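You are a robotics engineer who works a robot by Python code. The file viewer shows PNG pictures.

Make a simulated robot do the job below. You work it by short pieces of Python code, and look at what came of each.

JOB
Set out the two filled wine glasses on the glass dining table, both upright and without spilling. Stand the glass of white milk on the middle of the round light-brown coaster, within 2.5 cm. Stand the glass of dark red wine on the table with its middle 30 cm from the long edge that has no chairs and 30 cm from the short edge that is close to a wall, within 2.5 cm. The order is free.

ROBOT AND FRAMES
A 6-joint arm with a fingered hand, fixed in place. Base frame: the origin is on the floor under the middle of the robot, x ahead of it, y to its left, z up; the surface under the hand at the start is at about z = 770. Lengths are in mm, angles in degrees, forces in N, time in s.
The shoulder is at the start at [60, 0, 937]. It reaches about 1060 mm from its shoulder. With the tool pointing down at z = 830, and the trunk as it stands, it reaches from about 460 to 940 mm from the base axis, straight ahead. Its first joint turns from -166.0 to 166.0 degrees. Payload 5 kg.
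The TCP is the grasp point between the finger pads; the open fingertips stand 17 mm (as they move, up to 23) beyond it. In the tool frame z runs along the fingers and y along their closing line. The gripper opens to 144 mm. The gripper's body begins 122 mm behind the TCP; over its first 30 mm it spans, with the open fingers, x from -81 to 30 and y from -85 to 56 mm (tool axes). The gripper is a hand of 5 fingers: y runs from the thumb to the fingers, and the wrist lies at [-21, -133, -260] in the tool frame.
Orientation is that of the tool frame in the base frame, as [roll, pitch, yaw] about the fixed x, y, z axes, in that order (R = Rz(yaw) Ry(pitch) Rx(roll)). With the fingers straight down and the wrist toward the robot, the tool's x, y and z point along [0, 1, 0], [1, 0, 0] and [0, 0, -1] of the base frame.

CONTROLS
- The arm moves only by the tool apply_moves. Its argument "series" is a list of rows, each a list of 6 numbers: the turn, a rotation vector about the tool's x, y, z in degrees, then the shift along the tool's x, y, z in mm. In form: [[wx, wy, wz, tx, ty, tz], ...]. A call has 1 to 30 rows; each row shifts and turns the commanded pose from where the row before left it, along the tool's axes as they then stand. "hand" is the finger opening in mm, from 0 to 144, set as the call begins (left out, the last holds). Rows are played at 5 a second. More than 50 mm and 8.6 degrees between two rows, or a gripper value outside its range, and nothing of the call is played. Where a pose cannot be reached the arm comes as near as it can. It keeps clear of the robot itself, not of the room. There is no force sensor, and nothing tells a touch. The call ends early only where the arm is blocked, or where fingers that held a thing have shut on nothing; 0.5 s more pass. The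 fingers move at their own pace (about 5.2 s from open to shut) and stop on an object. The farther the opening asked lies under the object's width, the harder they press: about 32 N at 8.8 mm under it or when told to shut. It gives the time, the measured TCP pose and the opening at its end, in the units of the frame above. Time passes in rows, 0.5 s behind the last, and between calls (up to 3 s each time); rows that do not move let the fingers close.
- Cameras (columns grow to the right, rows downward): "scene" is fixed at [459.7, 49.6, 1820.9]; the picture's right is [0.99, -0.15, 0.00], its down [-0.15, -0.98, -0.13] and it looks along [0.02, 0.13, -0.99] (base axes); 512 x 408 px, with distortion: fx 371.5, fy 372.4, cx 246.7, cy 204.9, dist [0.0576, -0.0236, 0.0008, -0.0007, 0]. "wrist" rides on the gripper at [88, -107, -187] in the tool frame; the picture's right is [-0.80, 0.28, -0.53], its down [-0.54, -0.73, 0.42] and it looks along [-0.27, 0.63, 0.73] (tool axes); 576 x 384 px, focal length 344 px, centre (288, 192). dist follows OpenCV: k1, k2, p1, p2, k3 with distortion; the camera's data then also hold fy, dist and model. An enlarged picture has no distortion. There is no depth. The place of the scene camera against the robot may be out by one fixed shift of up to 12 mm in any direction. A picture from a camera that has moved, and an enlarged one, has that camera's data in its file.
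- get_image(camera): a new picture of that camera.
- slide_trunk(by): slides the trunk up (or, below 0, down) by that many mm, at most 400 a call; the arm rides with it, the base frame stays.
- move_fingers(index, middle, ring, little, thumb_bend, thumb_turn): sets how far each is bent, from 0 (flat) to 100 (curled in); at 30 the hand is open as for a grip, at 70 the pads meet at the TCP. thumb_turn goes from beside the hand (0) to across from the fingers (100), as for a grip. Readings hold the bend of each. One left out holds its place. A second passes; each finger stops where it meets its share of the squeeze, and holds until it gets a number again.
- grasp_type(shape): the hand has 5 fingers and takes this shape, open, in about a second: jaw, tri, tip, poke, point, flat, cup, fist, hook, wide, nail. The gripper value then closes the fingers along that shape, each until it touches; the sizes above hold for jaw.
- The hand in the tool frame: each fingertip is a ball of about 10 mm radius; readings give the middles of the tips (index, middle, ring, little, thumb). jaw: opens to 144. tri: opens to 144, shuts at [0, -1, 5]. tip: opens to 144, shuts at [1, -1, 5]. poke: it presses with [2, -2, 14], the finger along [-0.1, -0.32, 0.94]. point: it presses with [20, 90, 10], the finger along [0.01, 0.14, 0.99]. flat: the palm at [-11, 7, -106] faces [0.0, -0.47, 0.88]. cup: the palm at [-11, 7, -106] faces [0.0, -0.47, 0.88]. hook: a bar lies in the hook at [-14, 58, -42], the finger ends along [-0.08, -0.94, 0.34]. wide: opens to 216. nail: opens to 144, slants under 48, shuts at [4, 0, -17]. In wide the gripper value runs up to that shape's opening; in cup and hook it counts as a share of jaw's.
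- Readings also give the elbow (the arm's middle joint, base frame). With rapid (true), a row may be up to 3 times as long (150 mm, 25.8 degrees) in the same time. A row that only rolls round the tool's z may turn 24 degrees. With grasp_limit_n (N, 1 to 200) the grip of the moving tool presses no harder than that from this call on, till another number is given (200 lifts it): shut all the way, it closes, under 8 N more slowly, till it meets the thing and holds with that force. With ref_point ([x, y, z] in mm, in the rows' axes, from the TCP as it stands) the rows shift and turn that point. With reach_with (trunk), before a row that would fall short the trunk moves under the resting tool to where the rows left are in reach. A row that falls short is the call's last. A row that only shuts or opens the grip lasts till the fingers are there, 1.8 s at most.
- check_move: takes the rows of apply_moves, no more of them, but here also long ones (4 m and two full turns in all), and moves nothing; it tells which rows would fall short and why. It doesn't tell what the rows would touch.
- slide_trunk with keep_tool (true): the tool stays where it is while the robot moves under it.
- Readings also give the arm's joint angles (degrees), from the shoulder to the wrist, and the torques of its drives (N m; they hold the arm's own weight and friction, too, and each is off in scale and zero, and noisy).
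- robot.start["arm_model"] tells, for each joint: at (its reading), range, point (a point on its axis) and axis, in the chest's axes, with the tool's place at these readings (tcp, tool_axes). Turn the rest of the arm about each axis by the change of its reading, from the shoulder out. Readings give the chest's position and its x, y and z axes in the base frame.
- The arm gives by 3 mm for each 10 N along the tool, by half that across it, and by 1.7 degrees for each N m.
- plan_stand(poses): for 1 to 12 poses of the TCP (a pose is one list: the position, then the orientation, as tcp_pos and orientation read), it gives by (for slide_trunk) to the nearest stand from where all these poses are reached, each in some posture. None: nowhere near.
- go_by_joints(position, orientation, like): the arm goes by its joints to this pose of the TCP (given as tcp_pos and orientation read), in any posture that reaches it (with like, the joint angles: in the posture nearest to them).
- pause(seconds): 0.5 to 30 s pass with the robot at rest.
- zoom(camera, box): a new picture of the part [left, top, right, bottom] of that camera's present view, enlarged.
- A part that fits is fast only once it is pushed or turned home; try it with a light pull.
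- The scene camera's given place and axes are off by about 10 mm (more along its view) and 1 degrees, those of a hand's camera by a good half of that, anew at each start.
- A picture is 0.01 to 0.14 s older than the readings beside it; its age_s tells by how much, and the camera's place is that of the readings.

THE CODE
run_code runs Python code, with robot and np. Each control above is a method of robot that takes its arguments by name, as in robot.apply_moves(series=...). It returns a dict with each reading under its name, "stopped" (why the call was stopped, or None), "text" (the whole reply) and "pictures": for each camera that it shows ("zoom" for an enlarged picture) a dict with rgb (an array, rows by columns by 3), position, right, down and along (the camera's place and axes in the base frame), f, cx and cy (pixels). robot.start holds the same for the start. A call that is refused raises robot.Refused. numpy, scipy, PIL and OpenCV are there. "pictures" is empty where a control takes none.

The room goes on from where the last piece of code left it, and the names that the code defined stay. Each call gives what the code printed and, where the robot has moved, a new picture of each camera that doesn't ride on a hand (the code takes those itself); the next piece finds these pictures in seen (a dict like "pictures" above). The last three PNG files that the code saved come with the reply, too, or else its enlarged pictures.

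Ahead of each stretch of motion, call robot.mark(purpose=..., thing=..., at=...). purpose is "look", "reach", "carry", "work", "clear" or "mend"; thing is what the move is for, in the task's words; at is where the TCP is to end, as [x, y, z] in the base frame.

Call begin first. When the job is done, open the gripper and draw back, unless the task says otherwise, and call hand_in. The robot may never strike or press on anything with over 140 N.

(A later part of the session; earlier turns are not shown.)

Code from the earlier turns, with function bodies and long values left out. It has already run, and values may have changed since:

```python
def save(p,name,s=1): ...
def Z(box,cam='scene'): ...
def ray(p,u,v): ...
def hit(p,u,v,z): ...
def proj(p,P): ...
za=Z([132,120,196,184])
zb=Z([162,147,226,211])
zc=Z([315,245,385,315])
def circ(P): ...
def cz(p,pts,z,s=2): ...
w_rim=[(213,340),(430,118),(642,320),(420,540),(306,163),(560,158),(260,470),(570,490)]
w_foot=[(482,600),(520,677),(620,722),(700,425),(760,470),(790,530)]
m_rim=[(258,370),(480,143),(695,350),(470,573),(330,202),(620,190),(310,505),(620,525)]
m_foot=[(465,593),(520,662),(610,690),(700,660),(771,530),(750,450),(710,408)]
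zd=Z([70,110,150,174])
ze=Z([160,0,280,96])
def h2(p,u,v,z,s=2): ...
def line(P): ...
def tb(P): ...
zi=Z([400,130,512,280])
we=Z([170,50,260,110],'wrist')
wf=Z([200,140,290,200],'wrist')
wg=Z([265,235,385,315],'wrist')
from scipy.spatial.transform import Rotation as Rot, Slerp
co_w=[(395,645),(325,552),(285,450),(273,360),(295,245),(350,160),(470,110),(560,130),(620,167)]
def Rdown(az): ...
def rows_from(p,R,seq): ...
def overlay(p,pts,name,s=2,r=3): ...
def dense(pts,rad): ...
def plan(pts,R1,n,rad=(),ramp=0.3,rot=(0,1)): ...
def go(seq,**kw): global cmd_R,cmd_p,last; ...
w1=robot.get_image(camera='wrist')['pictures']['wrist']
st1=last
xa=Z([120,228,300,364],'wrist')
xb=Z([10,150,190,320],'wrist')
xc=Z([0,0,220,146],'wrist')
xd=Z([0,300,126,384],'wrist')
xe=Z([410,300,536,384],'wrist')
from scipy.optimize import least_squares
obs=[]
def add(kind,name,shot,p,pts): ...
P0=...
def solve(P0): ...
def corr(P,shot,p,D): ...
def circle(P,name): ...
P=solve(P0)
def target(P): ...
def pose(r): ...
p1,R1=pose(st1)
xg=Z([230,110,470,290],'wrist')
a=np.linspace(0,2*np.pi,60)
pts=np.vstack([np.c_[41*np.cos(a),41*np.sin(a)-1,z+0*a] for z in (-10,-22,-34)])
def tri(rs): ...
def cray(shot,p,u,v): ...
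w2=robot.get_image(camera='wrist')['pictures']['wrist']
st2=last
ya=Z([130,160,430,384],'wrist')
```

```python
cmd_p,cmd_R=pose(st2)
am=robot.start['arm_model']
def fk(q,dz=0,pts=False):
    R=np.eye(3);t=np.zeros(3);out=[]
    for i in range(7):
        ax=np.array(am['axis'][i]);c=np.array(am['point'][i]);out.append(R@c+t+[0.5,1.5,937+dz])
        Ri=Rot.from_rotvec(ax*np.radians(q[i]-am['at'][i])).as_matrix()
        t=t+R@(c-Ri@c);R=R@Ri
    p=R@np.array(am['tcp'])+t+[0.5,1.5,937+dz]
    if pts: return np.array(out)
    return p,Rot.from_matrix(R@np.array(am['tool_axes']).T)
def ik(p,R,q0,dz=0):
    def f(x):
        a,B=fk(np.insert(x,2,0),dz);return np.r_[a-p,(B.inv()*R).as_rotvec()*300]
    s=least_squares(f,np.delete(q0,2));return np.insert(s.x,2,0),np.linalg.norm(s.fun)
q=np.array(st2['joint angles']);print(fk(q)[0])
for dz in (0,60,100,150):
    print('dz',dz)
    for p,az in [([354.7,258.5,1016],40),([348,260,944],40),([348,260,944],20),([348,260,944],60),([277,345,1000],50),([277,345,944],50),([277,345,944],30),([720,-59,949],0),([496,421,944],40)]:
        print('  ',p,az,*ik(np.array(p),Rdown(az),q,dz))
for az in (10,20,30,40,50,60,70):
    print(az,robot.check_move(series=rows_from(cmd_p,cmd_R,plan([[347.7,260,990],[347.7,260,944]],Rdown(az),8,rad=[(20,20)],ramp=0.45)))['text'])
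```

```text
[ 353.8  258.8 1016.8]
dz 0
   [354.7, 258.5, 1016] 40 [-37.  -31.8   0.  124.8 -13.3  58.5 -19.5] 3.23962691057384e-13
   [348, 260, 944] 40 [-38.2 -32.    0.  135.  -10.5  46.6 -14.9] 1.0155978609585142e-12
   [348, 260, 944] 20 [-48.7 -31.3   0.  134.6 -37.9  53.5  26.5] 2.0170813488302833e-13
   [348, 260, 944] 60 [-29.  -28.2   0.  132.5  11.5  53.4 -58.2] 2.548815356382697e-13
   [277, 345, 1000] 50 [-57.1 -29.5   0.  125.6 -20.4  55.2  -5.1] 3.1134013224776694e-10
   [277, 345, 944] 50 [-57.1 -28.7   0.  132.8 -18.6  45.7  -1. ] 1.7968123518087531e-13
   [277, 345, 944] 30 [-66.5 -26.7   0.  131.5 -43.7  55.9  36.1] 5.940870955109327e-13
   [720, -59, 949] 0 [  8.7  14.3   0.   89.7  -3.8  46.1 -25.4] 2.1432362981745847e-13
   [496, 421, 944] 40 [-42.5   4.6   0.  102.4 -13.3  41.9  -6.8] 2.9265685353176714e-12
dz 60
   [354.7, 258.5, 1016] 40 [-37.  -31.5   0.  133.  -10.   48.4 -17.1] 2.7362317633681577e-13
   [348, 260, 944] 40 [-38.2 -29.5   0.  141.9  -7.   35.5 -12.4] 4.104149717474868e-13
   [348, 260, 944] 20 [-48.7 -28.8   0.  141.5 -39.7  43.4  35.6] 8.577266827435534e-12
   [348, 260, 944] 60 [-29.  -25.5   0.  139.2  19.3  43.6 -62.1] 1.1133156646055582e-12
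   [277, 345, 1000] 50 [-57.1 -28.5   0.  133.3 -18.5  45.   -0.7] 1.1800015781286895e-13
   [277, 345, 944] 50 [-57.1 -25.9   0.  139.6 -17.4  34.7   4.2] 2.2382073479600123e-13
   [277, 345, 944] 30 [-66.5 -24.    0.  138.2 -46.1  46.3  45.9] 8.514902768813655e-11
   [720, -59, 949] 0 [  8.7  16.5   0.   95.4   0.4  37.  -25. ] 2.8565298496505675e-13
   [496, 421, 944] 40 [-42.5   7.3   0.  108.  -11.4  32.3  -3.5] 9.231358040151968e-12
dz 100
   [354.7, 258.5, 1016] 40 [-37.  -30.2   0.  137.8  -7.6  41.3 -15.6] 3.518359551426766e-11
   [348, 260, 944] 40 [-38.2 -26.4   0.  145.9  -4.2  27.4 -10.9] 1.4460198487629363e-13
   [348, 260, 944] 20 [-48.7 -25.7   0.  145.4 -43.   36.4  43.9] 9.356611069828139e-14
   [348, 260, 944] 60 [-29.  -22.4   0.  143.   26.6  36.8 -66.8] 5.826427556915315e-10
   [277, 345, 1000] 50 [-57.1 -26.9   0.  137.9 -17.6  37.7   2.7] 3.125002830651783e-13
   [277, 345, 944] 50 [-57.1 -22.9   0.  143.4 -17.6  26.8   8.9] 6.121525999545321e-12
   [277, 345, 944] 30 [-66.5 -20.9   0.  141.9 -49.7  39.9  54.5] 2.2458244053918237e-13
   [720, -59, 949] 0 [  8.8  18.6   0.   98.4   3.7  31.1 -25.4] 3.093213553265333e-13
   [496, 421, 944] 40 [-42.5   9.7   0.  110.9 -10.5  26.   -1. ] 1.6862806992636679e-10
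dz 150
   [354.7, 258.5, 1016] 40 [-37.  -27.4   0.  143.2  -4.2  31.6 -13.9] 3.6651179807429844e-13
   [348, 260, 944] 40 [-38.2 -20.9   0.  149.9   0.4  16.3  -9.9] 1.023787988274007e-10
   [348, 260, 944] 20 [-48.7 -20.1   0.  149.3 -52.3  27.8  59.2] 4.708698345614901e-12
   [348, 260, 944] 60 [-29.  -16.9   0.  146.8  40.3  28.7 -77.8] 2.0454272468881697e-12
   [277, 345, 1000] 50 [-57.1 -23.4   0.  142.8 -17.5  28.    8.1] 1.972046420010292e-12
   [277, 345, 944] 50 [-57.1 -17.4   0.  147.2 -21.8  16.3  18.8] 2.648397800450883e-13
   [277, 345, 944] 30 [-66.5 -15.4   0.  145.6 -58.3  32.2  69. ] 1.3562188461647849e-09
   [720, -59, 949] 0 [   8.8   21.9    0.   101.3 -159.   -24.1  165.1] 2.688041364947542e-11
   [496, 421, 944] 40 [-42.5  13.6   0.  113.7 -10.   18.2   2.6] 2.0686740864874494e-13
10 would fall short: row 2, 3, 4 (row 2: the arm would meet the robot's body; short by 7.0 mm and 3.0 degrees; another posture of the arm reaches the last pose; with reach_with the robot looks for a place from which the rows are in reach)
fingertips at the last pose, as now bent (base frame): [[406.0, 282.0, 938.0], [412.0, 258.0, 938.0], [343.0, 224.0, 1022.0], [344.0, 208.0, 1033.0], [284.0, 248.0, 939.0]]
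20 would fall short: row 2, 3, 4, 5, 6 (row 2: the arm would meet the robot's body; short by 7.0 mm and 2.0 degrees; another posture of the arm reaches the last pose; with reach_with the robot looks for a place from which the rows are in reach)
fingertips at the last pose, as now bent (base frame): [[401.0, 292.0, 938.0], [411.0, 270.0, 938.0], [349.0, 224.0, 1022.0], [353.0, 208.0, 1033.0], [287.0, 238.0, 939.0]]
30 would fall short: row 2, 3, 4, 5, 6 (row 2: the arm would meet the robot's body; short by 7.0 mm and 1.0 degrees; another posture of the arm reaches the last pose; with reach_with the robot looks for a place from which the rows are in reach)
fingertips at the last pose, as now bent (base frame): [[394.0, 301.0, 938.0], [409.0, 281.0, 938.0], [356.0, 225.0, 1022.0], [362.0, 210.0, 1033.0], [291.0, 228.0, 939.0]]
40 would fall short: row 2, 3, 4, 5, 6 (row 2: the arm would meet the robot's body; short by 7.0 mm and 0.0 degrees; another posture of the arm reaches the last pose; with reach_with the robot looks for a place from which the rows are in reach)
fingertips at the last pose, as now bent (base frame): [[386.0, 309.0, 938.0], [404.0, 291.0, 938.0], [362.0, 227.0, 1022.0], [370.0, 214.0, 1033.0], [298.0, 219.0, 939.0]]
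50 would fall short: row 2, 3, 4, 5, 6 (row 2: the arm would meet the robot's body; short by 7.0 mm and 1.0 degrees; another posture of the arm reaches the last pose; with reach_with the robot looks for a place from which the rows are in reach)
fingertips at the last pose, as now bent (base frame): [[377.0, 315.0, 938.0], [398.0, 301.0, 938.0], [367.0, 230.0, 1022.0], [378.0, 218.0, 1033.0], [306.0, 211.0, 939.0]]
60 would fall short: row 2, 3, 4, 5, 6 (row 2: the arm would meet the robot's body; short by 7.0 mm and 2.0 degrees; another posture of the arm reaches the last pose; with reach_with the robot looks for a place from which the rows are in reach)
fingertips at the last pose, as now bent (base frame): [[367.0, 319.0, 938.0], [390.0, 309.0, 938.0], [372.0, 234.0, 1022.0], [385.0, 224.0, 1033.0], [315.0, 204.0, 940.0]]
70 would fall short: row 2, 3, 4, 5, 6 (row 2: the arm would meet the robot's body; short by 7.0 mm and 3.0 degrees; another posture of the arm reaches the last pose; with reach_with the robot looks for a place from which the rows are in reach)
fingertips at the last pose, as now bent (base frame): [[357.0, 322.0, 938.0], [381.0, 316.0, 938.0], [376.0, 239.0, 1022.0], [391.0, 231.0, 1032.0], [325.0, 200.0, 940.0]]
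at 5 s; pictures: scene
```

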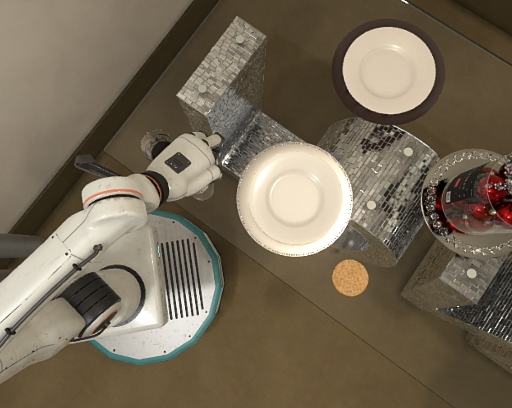

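```python
def go(seq,**kw):
    global cmd_p,cmd_R,last
    rows=rows_from(cmd_p,cmd_R,seq)
    t=robot.check_move(series=rows)['text']
    if not t.startswith('every row'):
        print('NOT RUN',t);return None
    last=robot.apply_moves(series=rows,**kw)
    cmd_p,cmd_R=np.array(seq[-1][0],float),seq[-1][1]
    print('cmd',cmd_p,cmd_R.as_euler('xyz',degrees=True));print(last['text'])
    return last
seq=plan([[349.5,259.6,985],[347.5,260,943]],Rdown(55),8,rad=[(25,25)],ramp=0.45,rot=(0,0.7))
qq=q
for p_,R_ in seq:
    qq,_=ik(p_,R_,qq);print(p_,qq)
for z in (960,980,1000,1020): print(z,ik(np.array([347.5,260,z]),Rdown(55),qq)[0])
robot.mark(purpose='reach',thing='glass of white milk',at=[347.5,260,943])
if go(seq):
    w3=robot.get_image(camera='wrist')['pictures']['wrist'];st3=last
    save(w3,'w3.png',2)
    ya=Z([130,130,460,370],'wrist');save(ya,'ya.png',2)
```

```text
[ 354.4  258.6 1014.5] [-36.7 -31.9   0.  125.1 -12.5  58.2 -20.3]
[ 353.2  258.8 1007.3] [-35.9 -31.8   0.  126.1  -9.8  57.3 -24. ]
[351.4 259.2 994.8] [-34.4 -31.6   0.  127.6  -5.2  55.9 -30.9]
[349.7 259.6 979.7] [-32.6 -30.9   0.  129.3   0.3  54.8 -39.4]
[348.6 259.8 964.6] [-30.9 -29.9   0.  130.8   5.5  54.1 -47.9]
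[347.9 259.9 951.9] [-31.  -29.7   0.  132.4   6.6  52.  -48.1]
[347.6 260.  944.7] [-31.1 -29.6   0.  133.4   7.3  50.8 -48.2]
[347.5 260.  943. ] [-31.1 -29.6   0.  133.6   7.5  50.6 -48.2]
960 [-31.1 -30.    0.  131.4   5.8  53.4 -47.8]
980 [-31.1 -30.3   0.  128.8   3.9  56.6 -47.5]
1000 [-31.1 -30.4   0.  126.1   2.2  59.8 -47.3]
1020 [-31.1 -30.3   0.  123.3   0.6  63.  -47.2]
NOT RUN would fall short: row 2, 3, 4, 5, 6 (row 2: the arm would meet the robot's body; short by 7.0 mm and 2.0 degrees; another posture of the arm reaches the last pose; with reach_with the robot looks for a place from which the rows are in reach)
fingertips at the last pose, as now bent (base frame): [[372.0, 317.0, 937.0], [394.0, 305.0, 937.0], [370.0, 232.0, 1022.0], [382.0, 221.0, 1032.0], [310.0, 207.0, 939.0]]
at 5 s; pictures: scene
```

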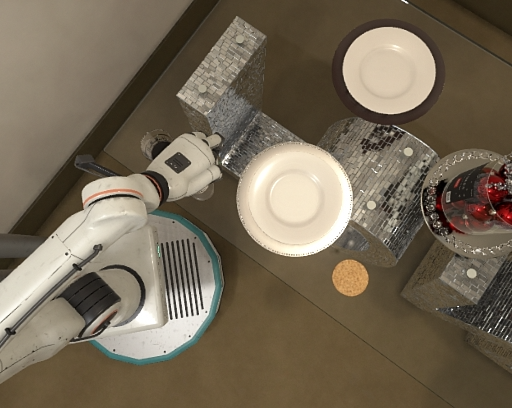

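```python
def chk(seq):
    t=robot.check_move(series=rows_from(cmd_p,cmd_R,seq))['text'].split('\n')[0];return t[:130]
for az in (0,10,20,40,55,65,75):
    for z in (1015,990,965,943):
        p_=np.array([347.5,260,z]);print(az,z,ik(p_,Rdown(az),q)[0],chk([(p_,Rdown(az))]))
for d in (5,10,20,40):
    p_=cmd_p+d*np.array([.77,.64,0]);print(d,ik(p_,Rdown(40),q)[0],chk([(p_,Rdown(40))]))
```

```text
0 1015 [-57.  -27.5   0.  122.1 -55.7  79.2  42.8] every row is in reach
0 990 [-57.  -27.4   0.  125.5 -55.3  75.6  46.2] every row is in reach
0 965 [-57.  -27.1   0.  128.8 -55.1  71.9  49.8] every row is in reach
0 943 [-57.  -26.5   0.  131.5 -55.2  68.7  53. ] every row is in reach
10 1015 [-53.3 -30.1   0.  123.9 -48.   71.4  31.9] every row is in reach
10 990 [-53.3 -30.1   0.  127.4 -47.8  67.7  35.1] every row is in reach
10 965 [-53.3 -29.9   0.  130.7 -47.8  63.9  38.4] would fall short: row 1 (row 1: the arm would meet the robot's body; short by 51.0 mm and 29.0 degrees; another posture of the arm
10 943 [-53.3 -29.4   0.  133.4 -48.   60.6  41.6] would fall short: row 1 (row 1: the arm would meet the robot's body; short by 73.0 mm and 29.0 degrees; another posture of the arm
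20 1015 [-48.8 -32.    0.  125.1 -38.2  64.8  18.1] would fall short: row 1 (row 1: the arm would meet the robot's body; short by 7.0 mm and 20.0 degrees; another posture of the arm 
20 990 [-48.8 -32.1   0.  128.6 -37.9  60.9  20.9] would fall short: row 1 (row 1: the arm would meet the robot's body; short by 27.0 mm and 20.0 degrees; another posture of the arm
20 965 [-48.8 -31.8   0.  131.9 -37.8  56.9  23.9] would fall short: row 1 (row 1: the arm would meet the robot's body; short by 51.0 mm and 20.0 degrees; another posture of the arm
20 943 [-48.8 -31.4   0.  134.7 -37.9  53.4  26.7] would fall short: row 1 (row 1: the arm would meet the robot's body; short by 73.0 mm and 20.0 degrees; another posture of the arm
40 1015 [-38.3 -32.6   0.  125.5 -14.3  58.7 -18. ] would fall short: row 1 (row 1: the arm would meet the robot's body; short by 7.0 mm and 0.0 degrees; the last pose is in reach wi
40 990 [-38.3 -32.7   0.  129.  -13.   54.6 -16.8] would fall short: row 1 (row 1: the arm would meet the robot's body; short by 27.0 mm and 0.0 degrees; the last pose is in reach w
40 965 [-38.3 -32.5   0.  132.4 -11.7  50.3 -15.7] would fall short: row 1 (row 1: the arm would meet the robot's body; short by 51.0 mm and 0.0 degrees; the last pose is in reach w
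40 943 [-38.3 -32.1   0.  135.2 -10.5  46.5 -14.8] would fall short: row 1 (row 1: the arm would meet the robot's body; short by 73.0 mm and 0.0 degrees; the last pose is in reach w
55 1015 [-31.1 -30.3   0.  124.    1.   62.2 -47.2] would fall short: row 1 (row 1: the arm would meet the robot's body; short by 7.0 mm and 16.0 degrees; another posture of the arm 
55 990 [-31.1 -30.3   0.  127.5   3.   58.2 -47.3] would fall short: row 1 (row 1: the arm would meet the robot's body; short by 27.0 mm and 16.0 degrees; another posture of the arm
55 965 [-31.1 -30.1   0.  130.8   5.3  54.2 -47.7] would fall short: row 1 (row 1: the arm would meet the robot's body; short by 51.0 mm and 16.0 degrees; another posture of the arm
55 943 [-31.1 -29.6   0.  133.6   7.5  50.6 -48.2] would fall short: row 1 (row 1: the arm would meet the robot's body; short by 73.0 mm and 16.0 degrees; another posture of the arm
65 1015 [-27.3 -27.7   0.  122.3   7.4  67.5 -64.8] would fall short: row 1 (row 1: the arm would meet the robot's body; short by 7.0 mm and 25.0 degrees; another posture of the arm 
65 990 [-27.3 -27.7   0.  125.7   9.7  63.7 -65.4] would fall short: row 1 (row 1: the arm would meet the robot's body; short by 27.0 mm and 25.0 degrees; another posture of the arm
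65 965 [-27.3 -27.3   0.  129.   12.1  59.8 -66.3] would fall short: row 1 (row 1: the arm would meet the robot's body; short by 51.0 mm and 25.0 degrees; another posture of the arm
65 943 [-27.3 -26.8   0.  131.7  14.5  56.4 -67.3] would fall short: row 1 (row 1: the arm would meet the robot's body; short by 73.0 mm and 25.0 degrees; another posture of the arm
75 1015 [-24.5 -24.5   0.  120.   10.8  74.  -80.3] every row is in reach
75 990 [-24.5 -24.4   0.  123.4  13.1  70.3 -81.2] every row is in reach
75 965 [-24.5 -24.    0.  126.6  15.5  66.6 -82.3] every row is in reach
75 943 [-24.5 -23.4   0.  129.2  17.8  63.4 -83.5] would fall short: row 1 (row 1: the arm would meet the robot's body; short by 73.0 mm and 35.0 degrees; another posture of the arm
5 [-37.1 -30.9   0.  124.2 -13.2  58.2 -19.4] every row is in reach
10 [-37.1 -30.    0.  123.7 -13.2  57.8 -19.2] every row is in reach
20 [-37.2 -28.3   0.  122.5 -13.   57.1 -18.9] every row is in reach
40 [-37.4 -24.9   0.  120.1 -12.7  55.9 -18.4] every row is in reach
at 5 s; pictures: scene
```

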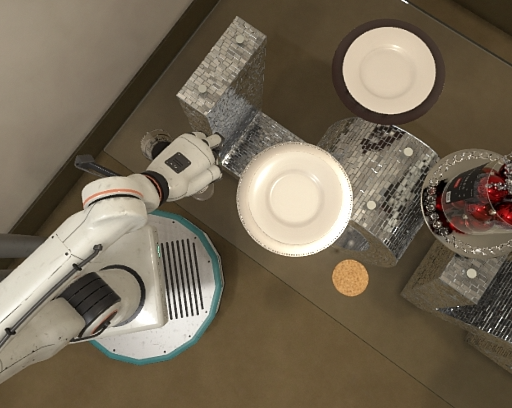

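```python
print(robot.check_move(series=rows_from(cmd_p,cmd_R,[(np.array([347.5,260,943]),Rdown(40))]))['text'])
seq=[(np.array(p_,float),Rdown(az)) for p_,az in [([355,259,1016],36),([355,259.3,1014],28),([354,259.3,1009],20),([352,259.3,1000],12),([349.5,259.3,987],5),([348,259.3,972],1),([348,259.3,958],0),([348,259.3,947],0),([348,259.3,943],0)]]
print(chk(seq))
for az in (20,30,40,50):
    print(az,chk([(np.array([400,350,1020.]),Rdown(az))]+[(np.array([277,345,z]),Rdown(az)) for z in (1010,990,965,943)]))
```

```text
would fall short: row 1 (row 1: the arm would meet the robot's body; short by 73.0 mm and 0.0 degrees; the last pose is in reach with the trunk moved by 50.0 mm; with reach_with the robot looks for a place from which the rows are in reach)
fingertips at the last pose, as now bent (base frame): [[386.0, 309.0, 937.0], [404.0, 291.0, 937.0], [361.0, 227.0, 1022.0], [370.0, 213.0, 1032.0], [298.0, 219.0, 939.0]]
every row is in reach
20 every row is in reach
30 every row is in reach
40 every row is in reach
50 every row is in reach
at 5 s; pictures: scene
```

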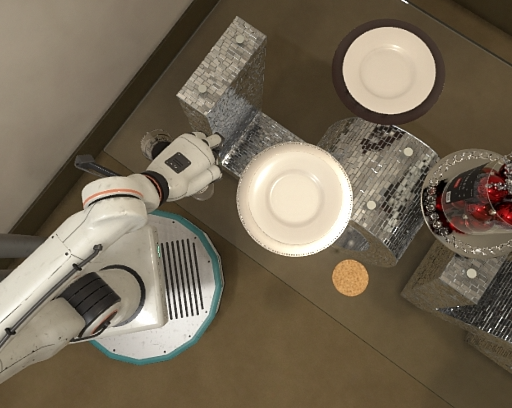

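```python
robot.mark(purpose='reach',thing='glass of white milk',at=[348,259.3,943])
if go(seq):
    w3=robot.get_image(camera='wrist')['pictures']['wrist'];st3=last
    def cproj(shot,p):
        o,D=corr(P,shot,p,np.array([p['right'],p['down'],p['along']]));q_=dict(p);q_.update(position=o,right=D[0],down=D[1],along=D[2]);return q_
    def ring(c,r,z,n=36):
        a=np.linspace(0,2*np.pi,n,endpoint=False);return np.c_[c[0]+r*np.cos(a),c[1]+r*np.sin(a),z+0*a]
    overlay(cproj('w3',w3),np.vstack([ring(*circle(P,n)) for n in ('mr','mf','wr','wf')]),'w3.png')
    ya=Z([130,130,460,370],'wrist');save(ya,'ya.png',2)
```

```text
cmd [348.  259.3 943. ] [180.   0.  90.]
clock: 7.4
tcp_pos: [347.3, 259.1, 943.9]
orientation: [179.8, 0.1, 90.1]
finger_gap: 105.2
shape: tri
bend: [41.0, 41.0, 95.0, 96.0, 41.0, 99.0]
fingertips: [[11.8, 62.4, 5.8], [-13.5, 61.8, 6.5], [-34.6, -9.6, -77.9], [-51.2, -11.0, -87.6], [-0.5, -62.1, 4.8]]
joint angles: [-57.1, -26.7, 0.0, 131.4, -55.5, 68.9, 52.9]
joint torques: [0.94, -9.12, -2.31, -18.26, -1.83, -1.26, 0.14]
elbow: [-8.4, -104.2, 1270.6]
joints allow a turn about the tool's z of: [180.0, -30.0]
trunk travel left (down, up): [-346.0, 244.0]
chest position: [0.2, 1.7, 938.0]
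chest axes: [[1.0, 0.0, 0.0], [0.0, 1.0, -0.0008], [0.0, 0.0008, 1.0]]
at 7 s; pictures: scene, w3.png, ya.png
```

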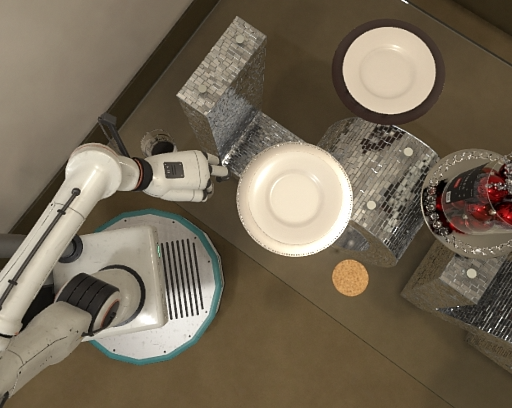

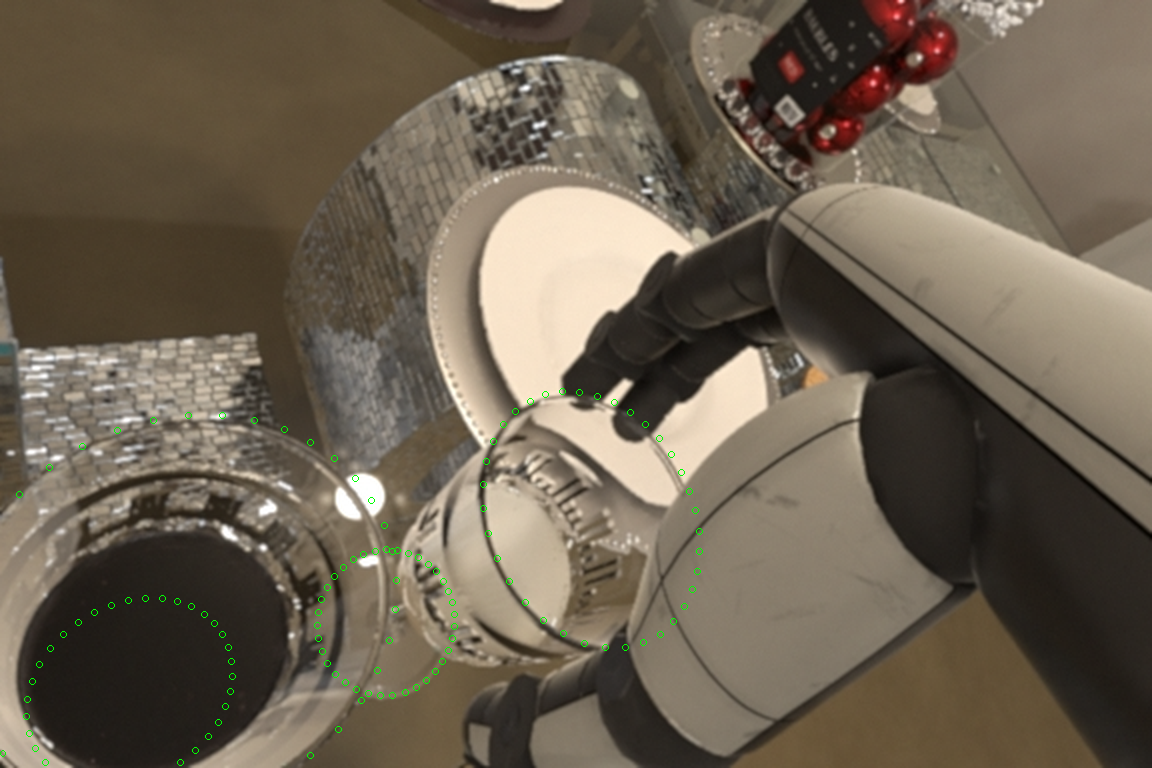

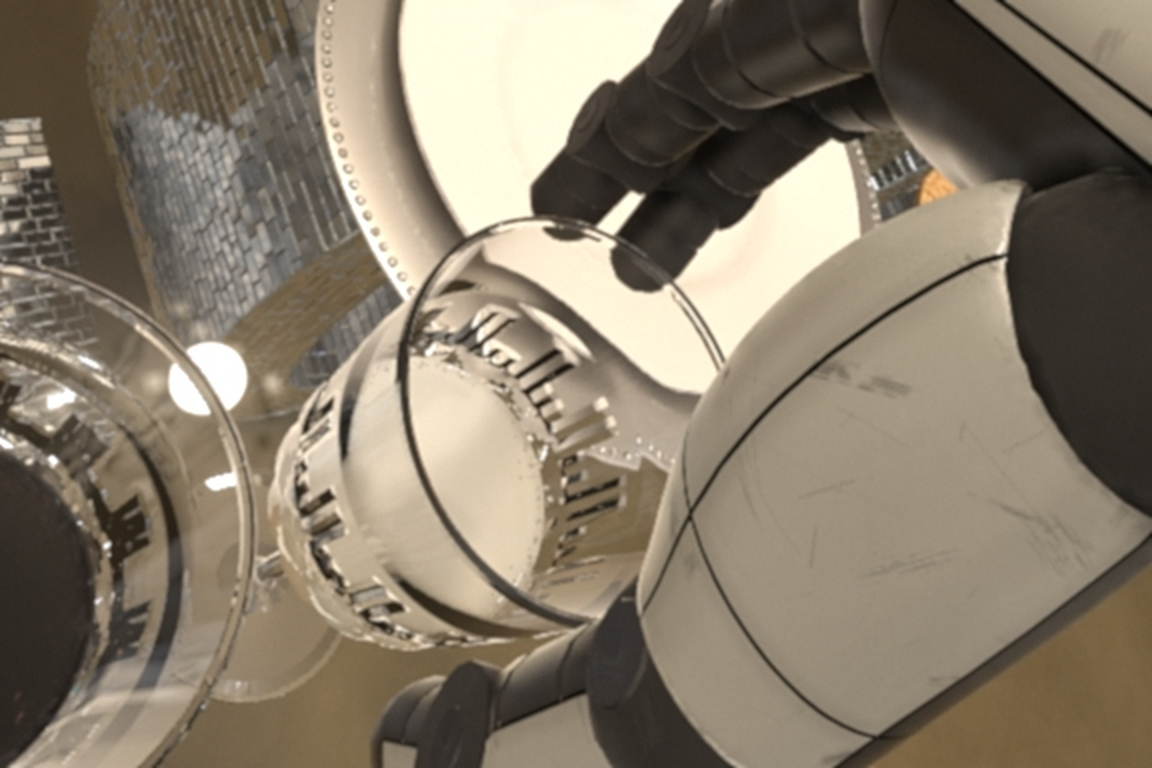

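```python
add('c','mr','w3',ya,[(397,380),(415,297),(470,238),(545,215),(620,236),(680,288),(724,355),(420,490),(480,575),(570,624)])
add('c','wr','w3',ya,[(0,259),(100,288),(200,368),(245,455),(259,540),(240,635),(160,765)])
add('c','mf','w3',ya,[(245,703),(300,688),(341,640)])
add('pt','s4','w3',w3,[(629,89)])
P0=dict(P);P0['w3']=np.zeros(6)
P=solve(P0);print(target(P))
p3,R3=pose(st3);print('rim in tool',R3.inv().apply(np.r_[P['m'],P['zt']+P['h']]-p3))
```

```text
s1 S [ 0.2 -0.3]
s2 S [0.4 0.1]
s3 S [ 0.4 -0.1]
s4 S [-0.3  0. ]
s5 S [-0.1  0.1]
s3 w0 [-0.4  0.1]
s4 w0 [0.2 0.1]
s1 w1 [-0.2  0.3]
s2 w1 [-0.4 -0.1]
s5 w1 [ 0.1 -0.1]
co S [ 0.   0.9 -0.3  0.2 -0.2  1.8  1.9 -0.1]
co w0 [-1.9 -0.7  0.2  0.7 -0.1 -0.2 -0.  -0.5 -1. ]
co w1 [-0.1 -0.4 -0.1  0.7  0.  -0.9  0.1]
wr S [-0.2  0.7 -0.9 -0.5 -0.4  0.3  0.3  1.2]
wf S [ 0.2  0.8  0.3  0.3 -0.1  0.1]
mr S [ 0.4  0.3 -0.5 -0.3  0.4  0.6  0.9  1.4]
mf S [ 0.1  0.1  0.1 -0.7  0.   0.6  0.1]
mr w1 [-0.  -0.2 -0.7  0.2 -0.8 -0.3  0.4  1.1 -0.5 -0.6 -0.2 -0.4]
mf w1 [ 0.4 -0.4 -0.1 -0.4 -0.   0.5 -1.9]
wr w1 [-0.1 -0.2 -0.  -0.  -0.2 -1.1 -0.2  0.9 -0.6 -0.6 -0.  -0.6]
wf w1 [ 0.2  0.4 -0.8 -0.4  0.3  0.7 -0.8]
near S [-0.3  0.4]
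near S [0.  0.1]
near w1 [-0.1 -0.2]
short S [ 0.1 -0. ]
short S [0.3 0.1]
short w1 [-0.6  0.1]
mr w3 [ 0.3  0.1 -1.1  0.4  1.1 -0.1  0.   0.7  0.6 -0.4]
wr w3 [-0.1  0.1 -0.1 -0.2  0.4 -0.1 -0.3]
mf w3 [-0.1  0.9 -0.3]
s4 w3 [ 0.  -0.1]
S [0.78, 3.74, 20.85, -0.19, 0.81, -0.29] +- [2.2 2.3 4.9 0.1 0.1 0.3]
M [-1.48, 0.88, -1.82, 0.26, 0.51, 0.03] +- [1.9 1.8 2.5 0.2 0.2 0.2]
w0 [-0.23, 0.21, -0.09, 0.03, 0.03, -0.01] +- [0.7 0.7 0.6 0.1 0.1 0.1]
w1 [-0.05, -0.16, 0.22, -0.03, -0.1, -0.03] +- [0.7 0.7 0.6 0.1 0.1 0.1]
s1 [392.29, 569.96] +- [2.3 2.4]
s2 [530.31, 708.2] +- [3.  3.1]
s3 [826.59, 135.52] +- [2.9 2.8]
s4 [964.43, 273.78] +- [3.7 3.4]
s5 [1060.29, -97.46] +- [4.2 4.2]
zs [756.99] +- [3.5]
zt [768.81] +- [3.2]
co [722.2, -56.94] +- [2.6 2.8]
rc [50.11] +- [0.3]
hc [5.07] +- [1.]
w [275.87, 346.8] +- [1.6 1.6]
m [346.86, 261.88] +- [1.5 1.4]
rr [41.28] +- [0.2]
rf [36.16] +- [0.2]
h [192.41] +- [1.4]
C [70.51, 424.64] +- [2.2 2.2]
th [-45.03] +- [0.3]
w3 [0.28, -0.08, -0.15, 0.04, 0.0, 0.04] +- [0.7 0.7 0.6 0.1 0.1 0.1]
[494.8 424.4]
rim in tool [  2.8  -0.4 -17.3]
at 7 s; pictures: none, as the robot has not moved
```

```python
g=np.array([348.2,262.5,941.])
robot.mark(purpose='reach',thing='glass of white milk',at=list(g))
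go([(g,Rdown(0)),(g,Rdown(0)),(g,Rdown(0))],hand=0,grasp_limit_n=14)
w4=robot.get_image(camera='wrist')['pictures']['wrist'];st4=last
overlay(cproj('w4',w4),np.vstack([ring(*circle(P,n)) for n in ('mr','mf','wr')]),'w4.png')
yb=Z([130,130,460,370],'wrist');save(yb,'yb.png',2)
```

```text
cmd [348.2 262.5 941. ] [180.   0.  90.]
clock: 8.5
tcp_pos: [347.5, 262.2, 943.1]
orientation: [179.8, 0.1, 90.2]
finger_gap: 83.1
shape: tri
bend: [47.0, 49.0, 95.0, 96.0, 46.0, 99.0]
fingertips: [[12.2, 50.9, 5.8], [-12.5, 47.9, 5.8], [-34.6, -9.6, -77.9], [-51.2, -11.0, -87.6], [0.7, -54.2, 4.9]]
joint angles: [-57.4, -26.2, 0.0, 131.3, -55.6, 68.7, 53.3]
joint torques: [1.13, -9.18, -2.38, -17.89, -1.71, -1.36, 0.02]
elbow: [-4.7, -99.3, 1272.9]
joints allow a turn about the tool's z of: [180.0, -150.0]
trunk travel left (down, up): [-346.0, 244.0]
chest position: [0.2, 1.7, 938.0]
chest axes: [[1.0, 0.0, 0.0001], [0.0, 1.0, -0.0008], [-0.0001, 0.0008, 1.0]]
at 9 s; pictures: scene, w4.png, yb.png
```

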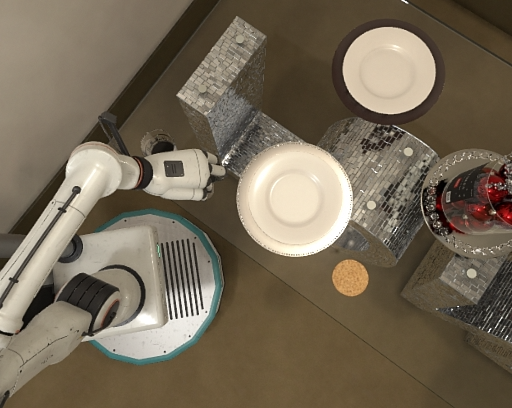

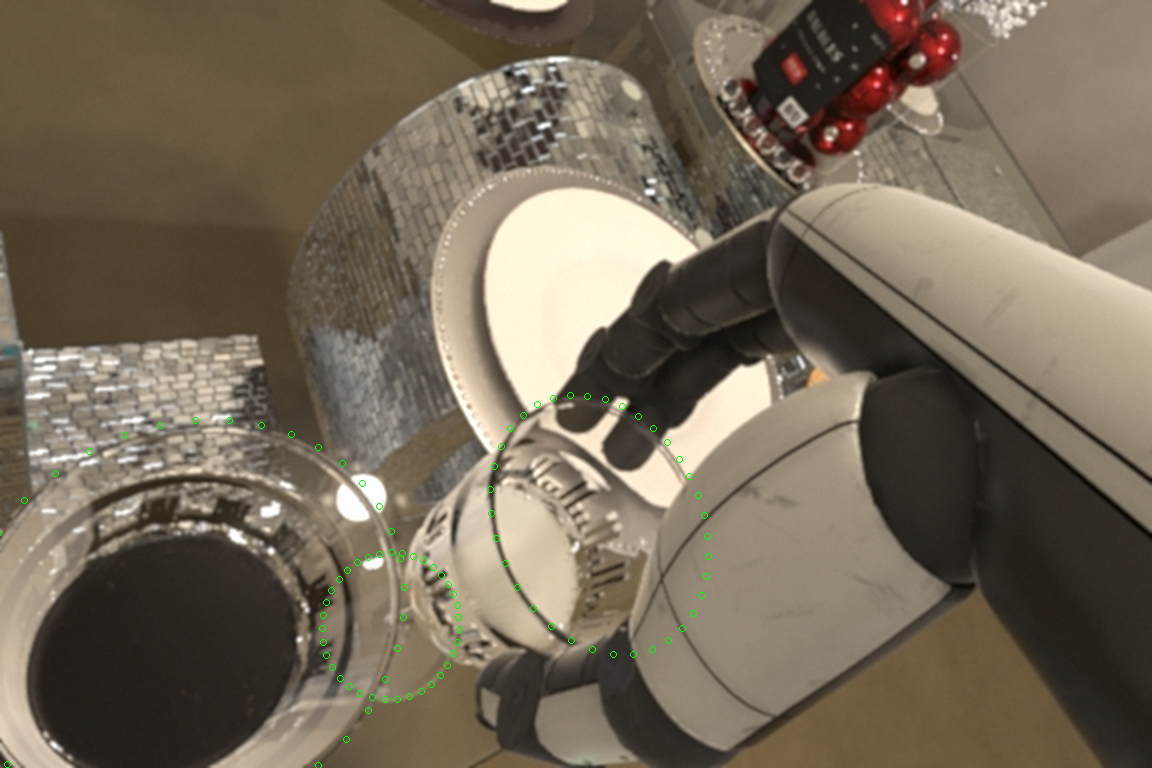

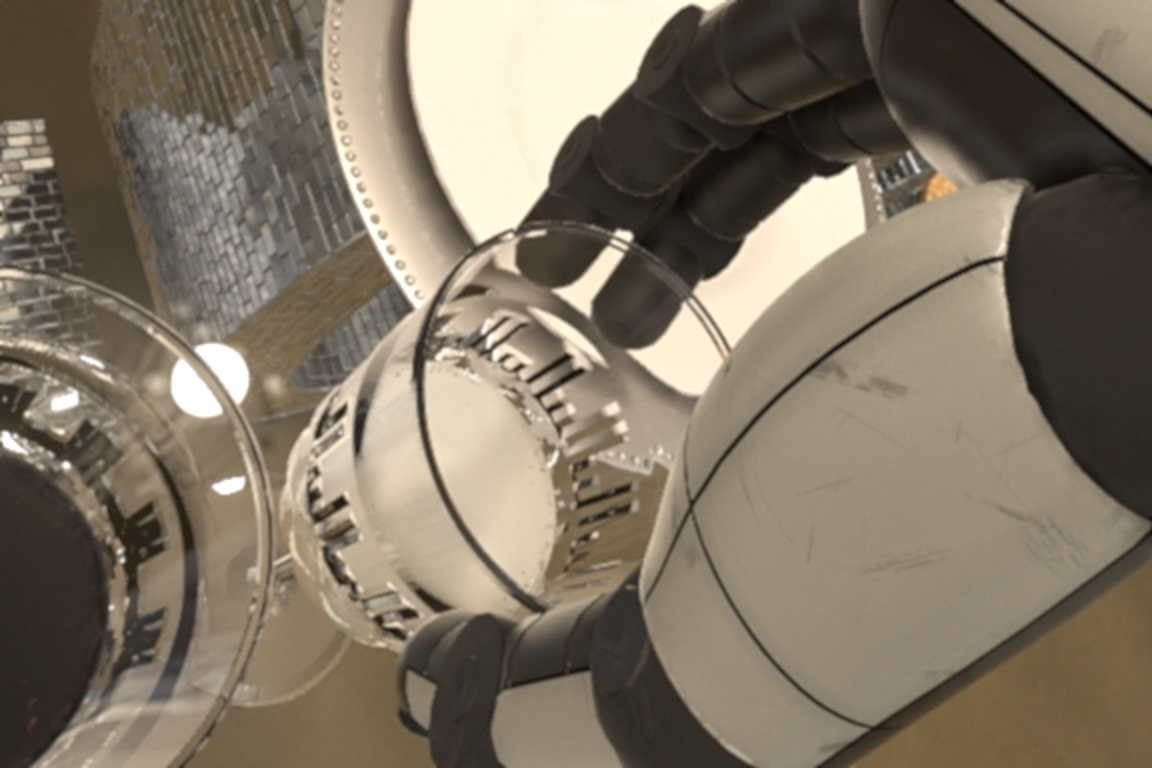

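```python
r=robot.get_image(camera='wrist');print(r['text'])
w4=r['pictures']['wrist']
yb=Z([130,130,460,370],'wrist');save(yb,'yb.png',2)
```

```text
taken
at 9 s; pictures: yb.png
```

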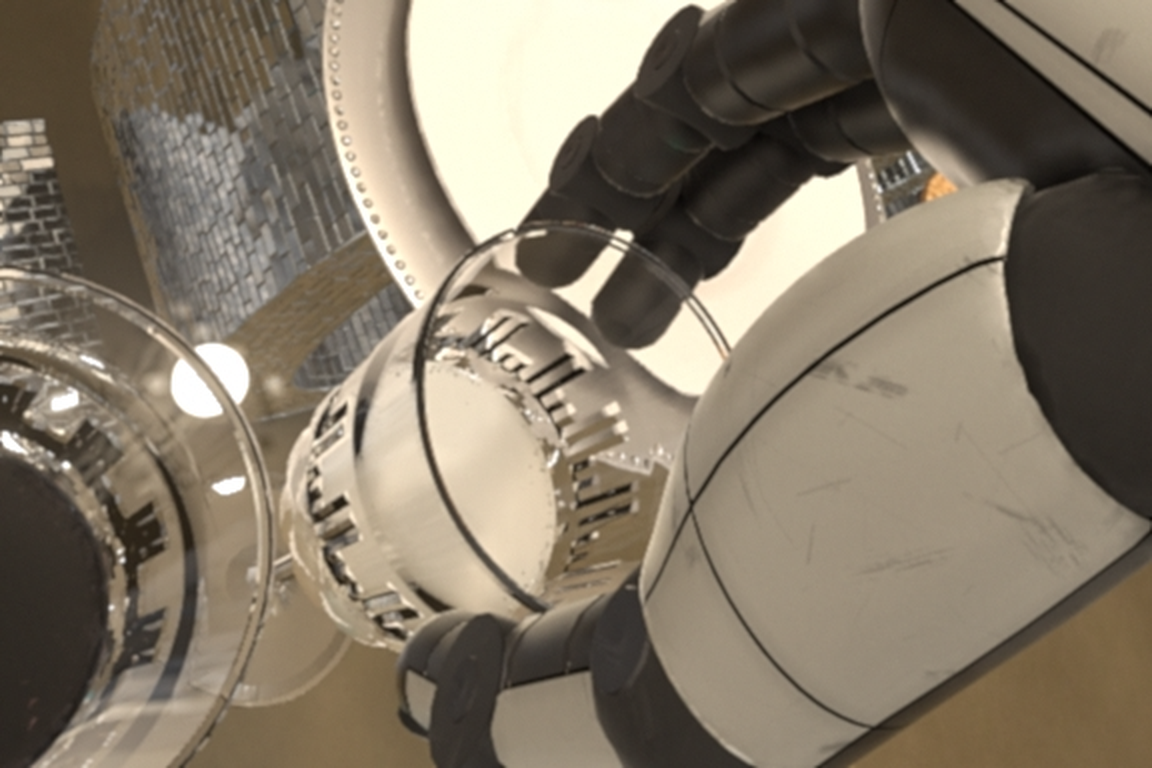

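```python
robot.mark(purpose='carry',thing='glass of white milk',at=[723,-57,947])
go(plan([[348.2,262.5,975]],Rdown(0),6,ramp=0.5))
w5=robot.get_image(camera='wrist')['pictures']['wrist'];st5=last
p4,R4=pose(st4)
held=R4.inv().apply(np.vstack([ring(*circle(P,n)) for n in ('mr','mf')])-p4)
p5,R5=pose(st5)
yc=Z([130,130,460,370],'wrist');overlay(cproj('w5',yc),R5.apply(held)+p5,'yc.png')
```

```text
cmd [348.2 262.5 975. ] [180.   0.  90.]
clock: 10.4
tcp_pos: [349.0, 261.6, 975.3]
orientation: [179.8, 0.1, 90.2]
finger_gap: 64.0
shape: tri
bend: [53.0, 53.0, 100.0, 100.0, 52.0, 100.0]
fingertips: [[11.7, 39.8, 6.0], [-12.9, 39.2, 5.8], [-36.1, -9.2, -91.7], [-52.7, -9.1, -98.3], [-0.3, -47.0, 3.9]]
joint angles: [-57.4, -27.0, 0.0, 127.2, -55.6, 73.6, 48.4]
joint torques: [0.97, -9.93, -2.45, -18.85, -1.93, -1.54, 0.12]
elbow: [-7.9, -106.1, 1268.2]
joints allow a turn about the tool's z of: [190.0, -30.0]
trunk travel left (down, up): [-346.0, 244.0]
chest position: [0.2, 1.7, 938.0]
chest axes: [[1.0, 0.0, 0.0], [0.0, 1.0, -0.0008], [0.0, 0.0008, 1.0]]
at 10 s; pictures: scene, yc.png
```

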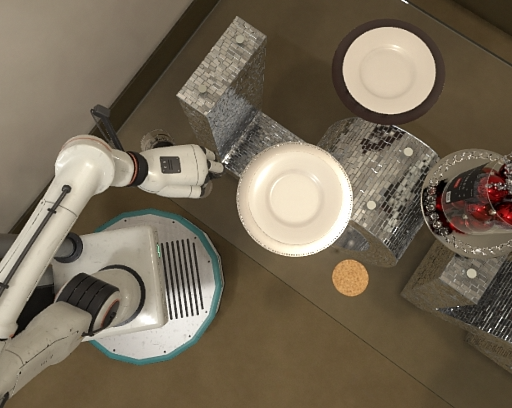

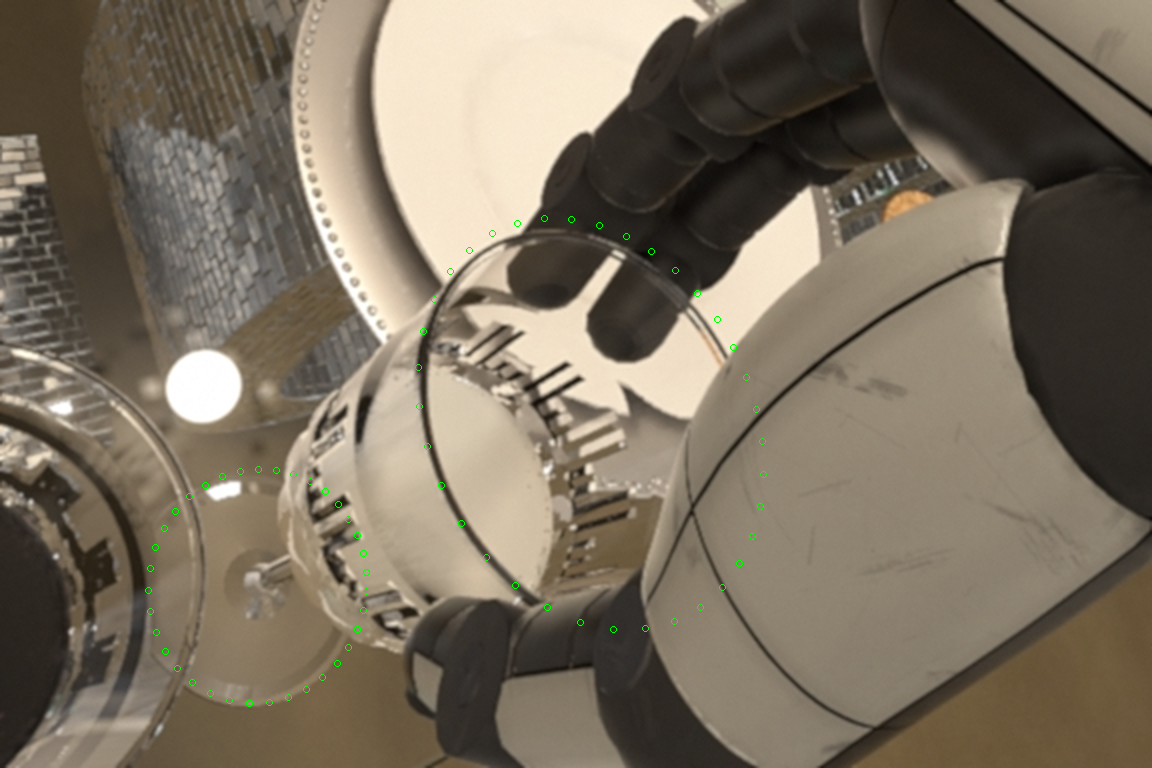

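```python
def fitglass(shot,p,rim,foot,c0):
    def rays(pts): return corr(P,shot,p,np.array([ray(p,u/2,v/2)[1] for u,v in pts]))
    o,Dr=rays(rim);o,Df=rays(foot)
    def f(x):
        n=np.array([x[3],x[4],1]);n/=np.linalg.norm(n);out=[]
        for D,c,r in ((Dr,x[:3]+n*P['h'][0],P['rr'][0]),(Df,x[:3]+n,P['rf'][0])):
            H=o+D*(((c-o)@n)/(D@n))[:,None];out.append(np.linalg.norm(H-c,axis=1)-r)
        return np.concatenate(out)
    s=least_squares(f,np.r_[c0,0,0]);print('foot',s.x[:3],'tilt deg',np.degrees(s.x[3:]),'rms',np.std(s.fun));return s.x
x5=fitglass('w5',yc,[(418,385),(436,305),(485,252),(555,228),(630,249),(690,300),(727,358),(440,490),(490,565),(535,605)],[(180,680),(250,707),(305,690),(343,643),(208,485),(250,475),(150,640)],[347,262,800])
print(R5.inv().apply(x5[:3]-p5))
seq=plan([[350,261,1020],[723,-57,1020],[723,-57,968]],Rdown(0),24,rad=[(40,70),(70,45)],ramp=0.35)
if go(seq):
    w6=robot.get_image(camera='wrist')['pictures']['wrist'];st6=last;p6,R6=pose(st6)
    save(w6,'w6.png',2)
    yd=Z([130,130,460,370],'wrist');save(yd,'yd.png',2)
    ye=Z([110,250,290,370],'wrist');save(ye,'ye.png',2)
```

```text
foot [347.2 261.8 796.9] tilt deg [ 0.6 -0.7] rms 0.32141379781296103
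[  0.5  -2.4 178.3]
cmd [723. -57. 968.] [180.   0.  90.]
clock: 16.2
tcp_pos: [721.8, -55.9, 969.1]
orientation: [179.8, 0.0, 90.2]
finger_gap: 64.1
shape: tri
bend: [53.0, 53.0, 100.0, 100.0, 52.0, 100.0]
fingertips: [[11.7, 39.8, 6.0], [-12.9, 39.2, 5.8], [-35.2, -6.4, -93.1], [-53.0, -8.5, -100.3], [-0.3, -47.0, 3.9]]
joint angles: [8.4, 13.7, 0.0, 87.4, -5.3, 49.0, -25.3]
joint torques: [0.72, -28.39, -1.66, -19.63, 0.66, -2.03, 0.08]
elbow: [182.3, -18.8, 1274.9]
joints allow a turn about the tool's z of: [110.0, -90.0]
trunk travel left (down, up): [-346.0, 244.0]
chest position: [0.7, 0.3, 937.2]
chest axes: [[1.0, 0.0, -0.0012], [0.0, 1.0, -0.0002], [0.0012, 0.0002, 1.0]]
at 16 s; pictures: scene, w6.png, yd.png, ye.png
```

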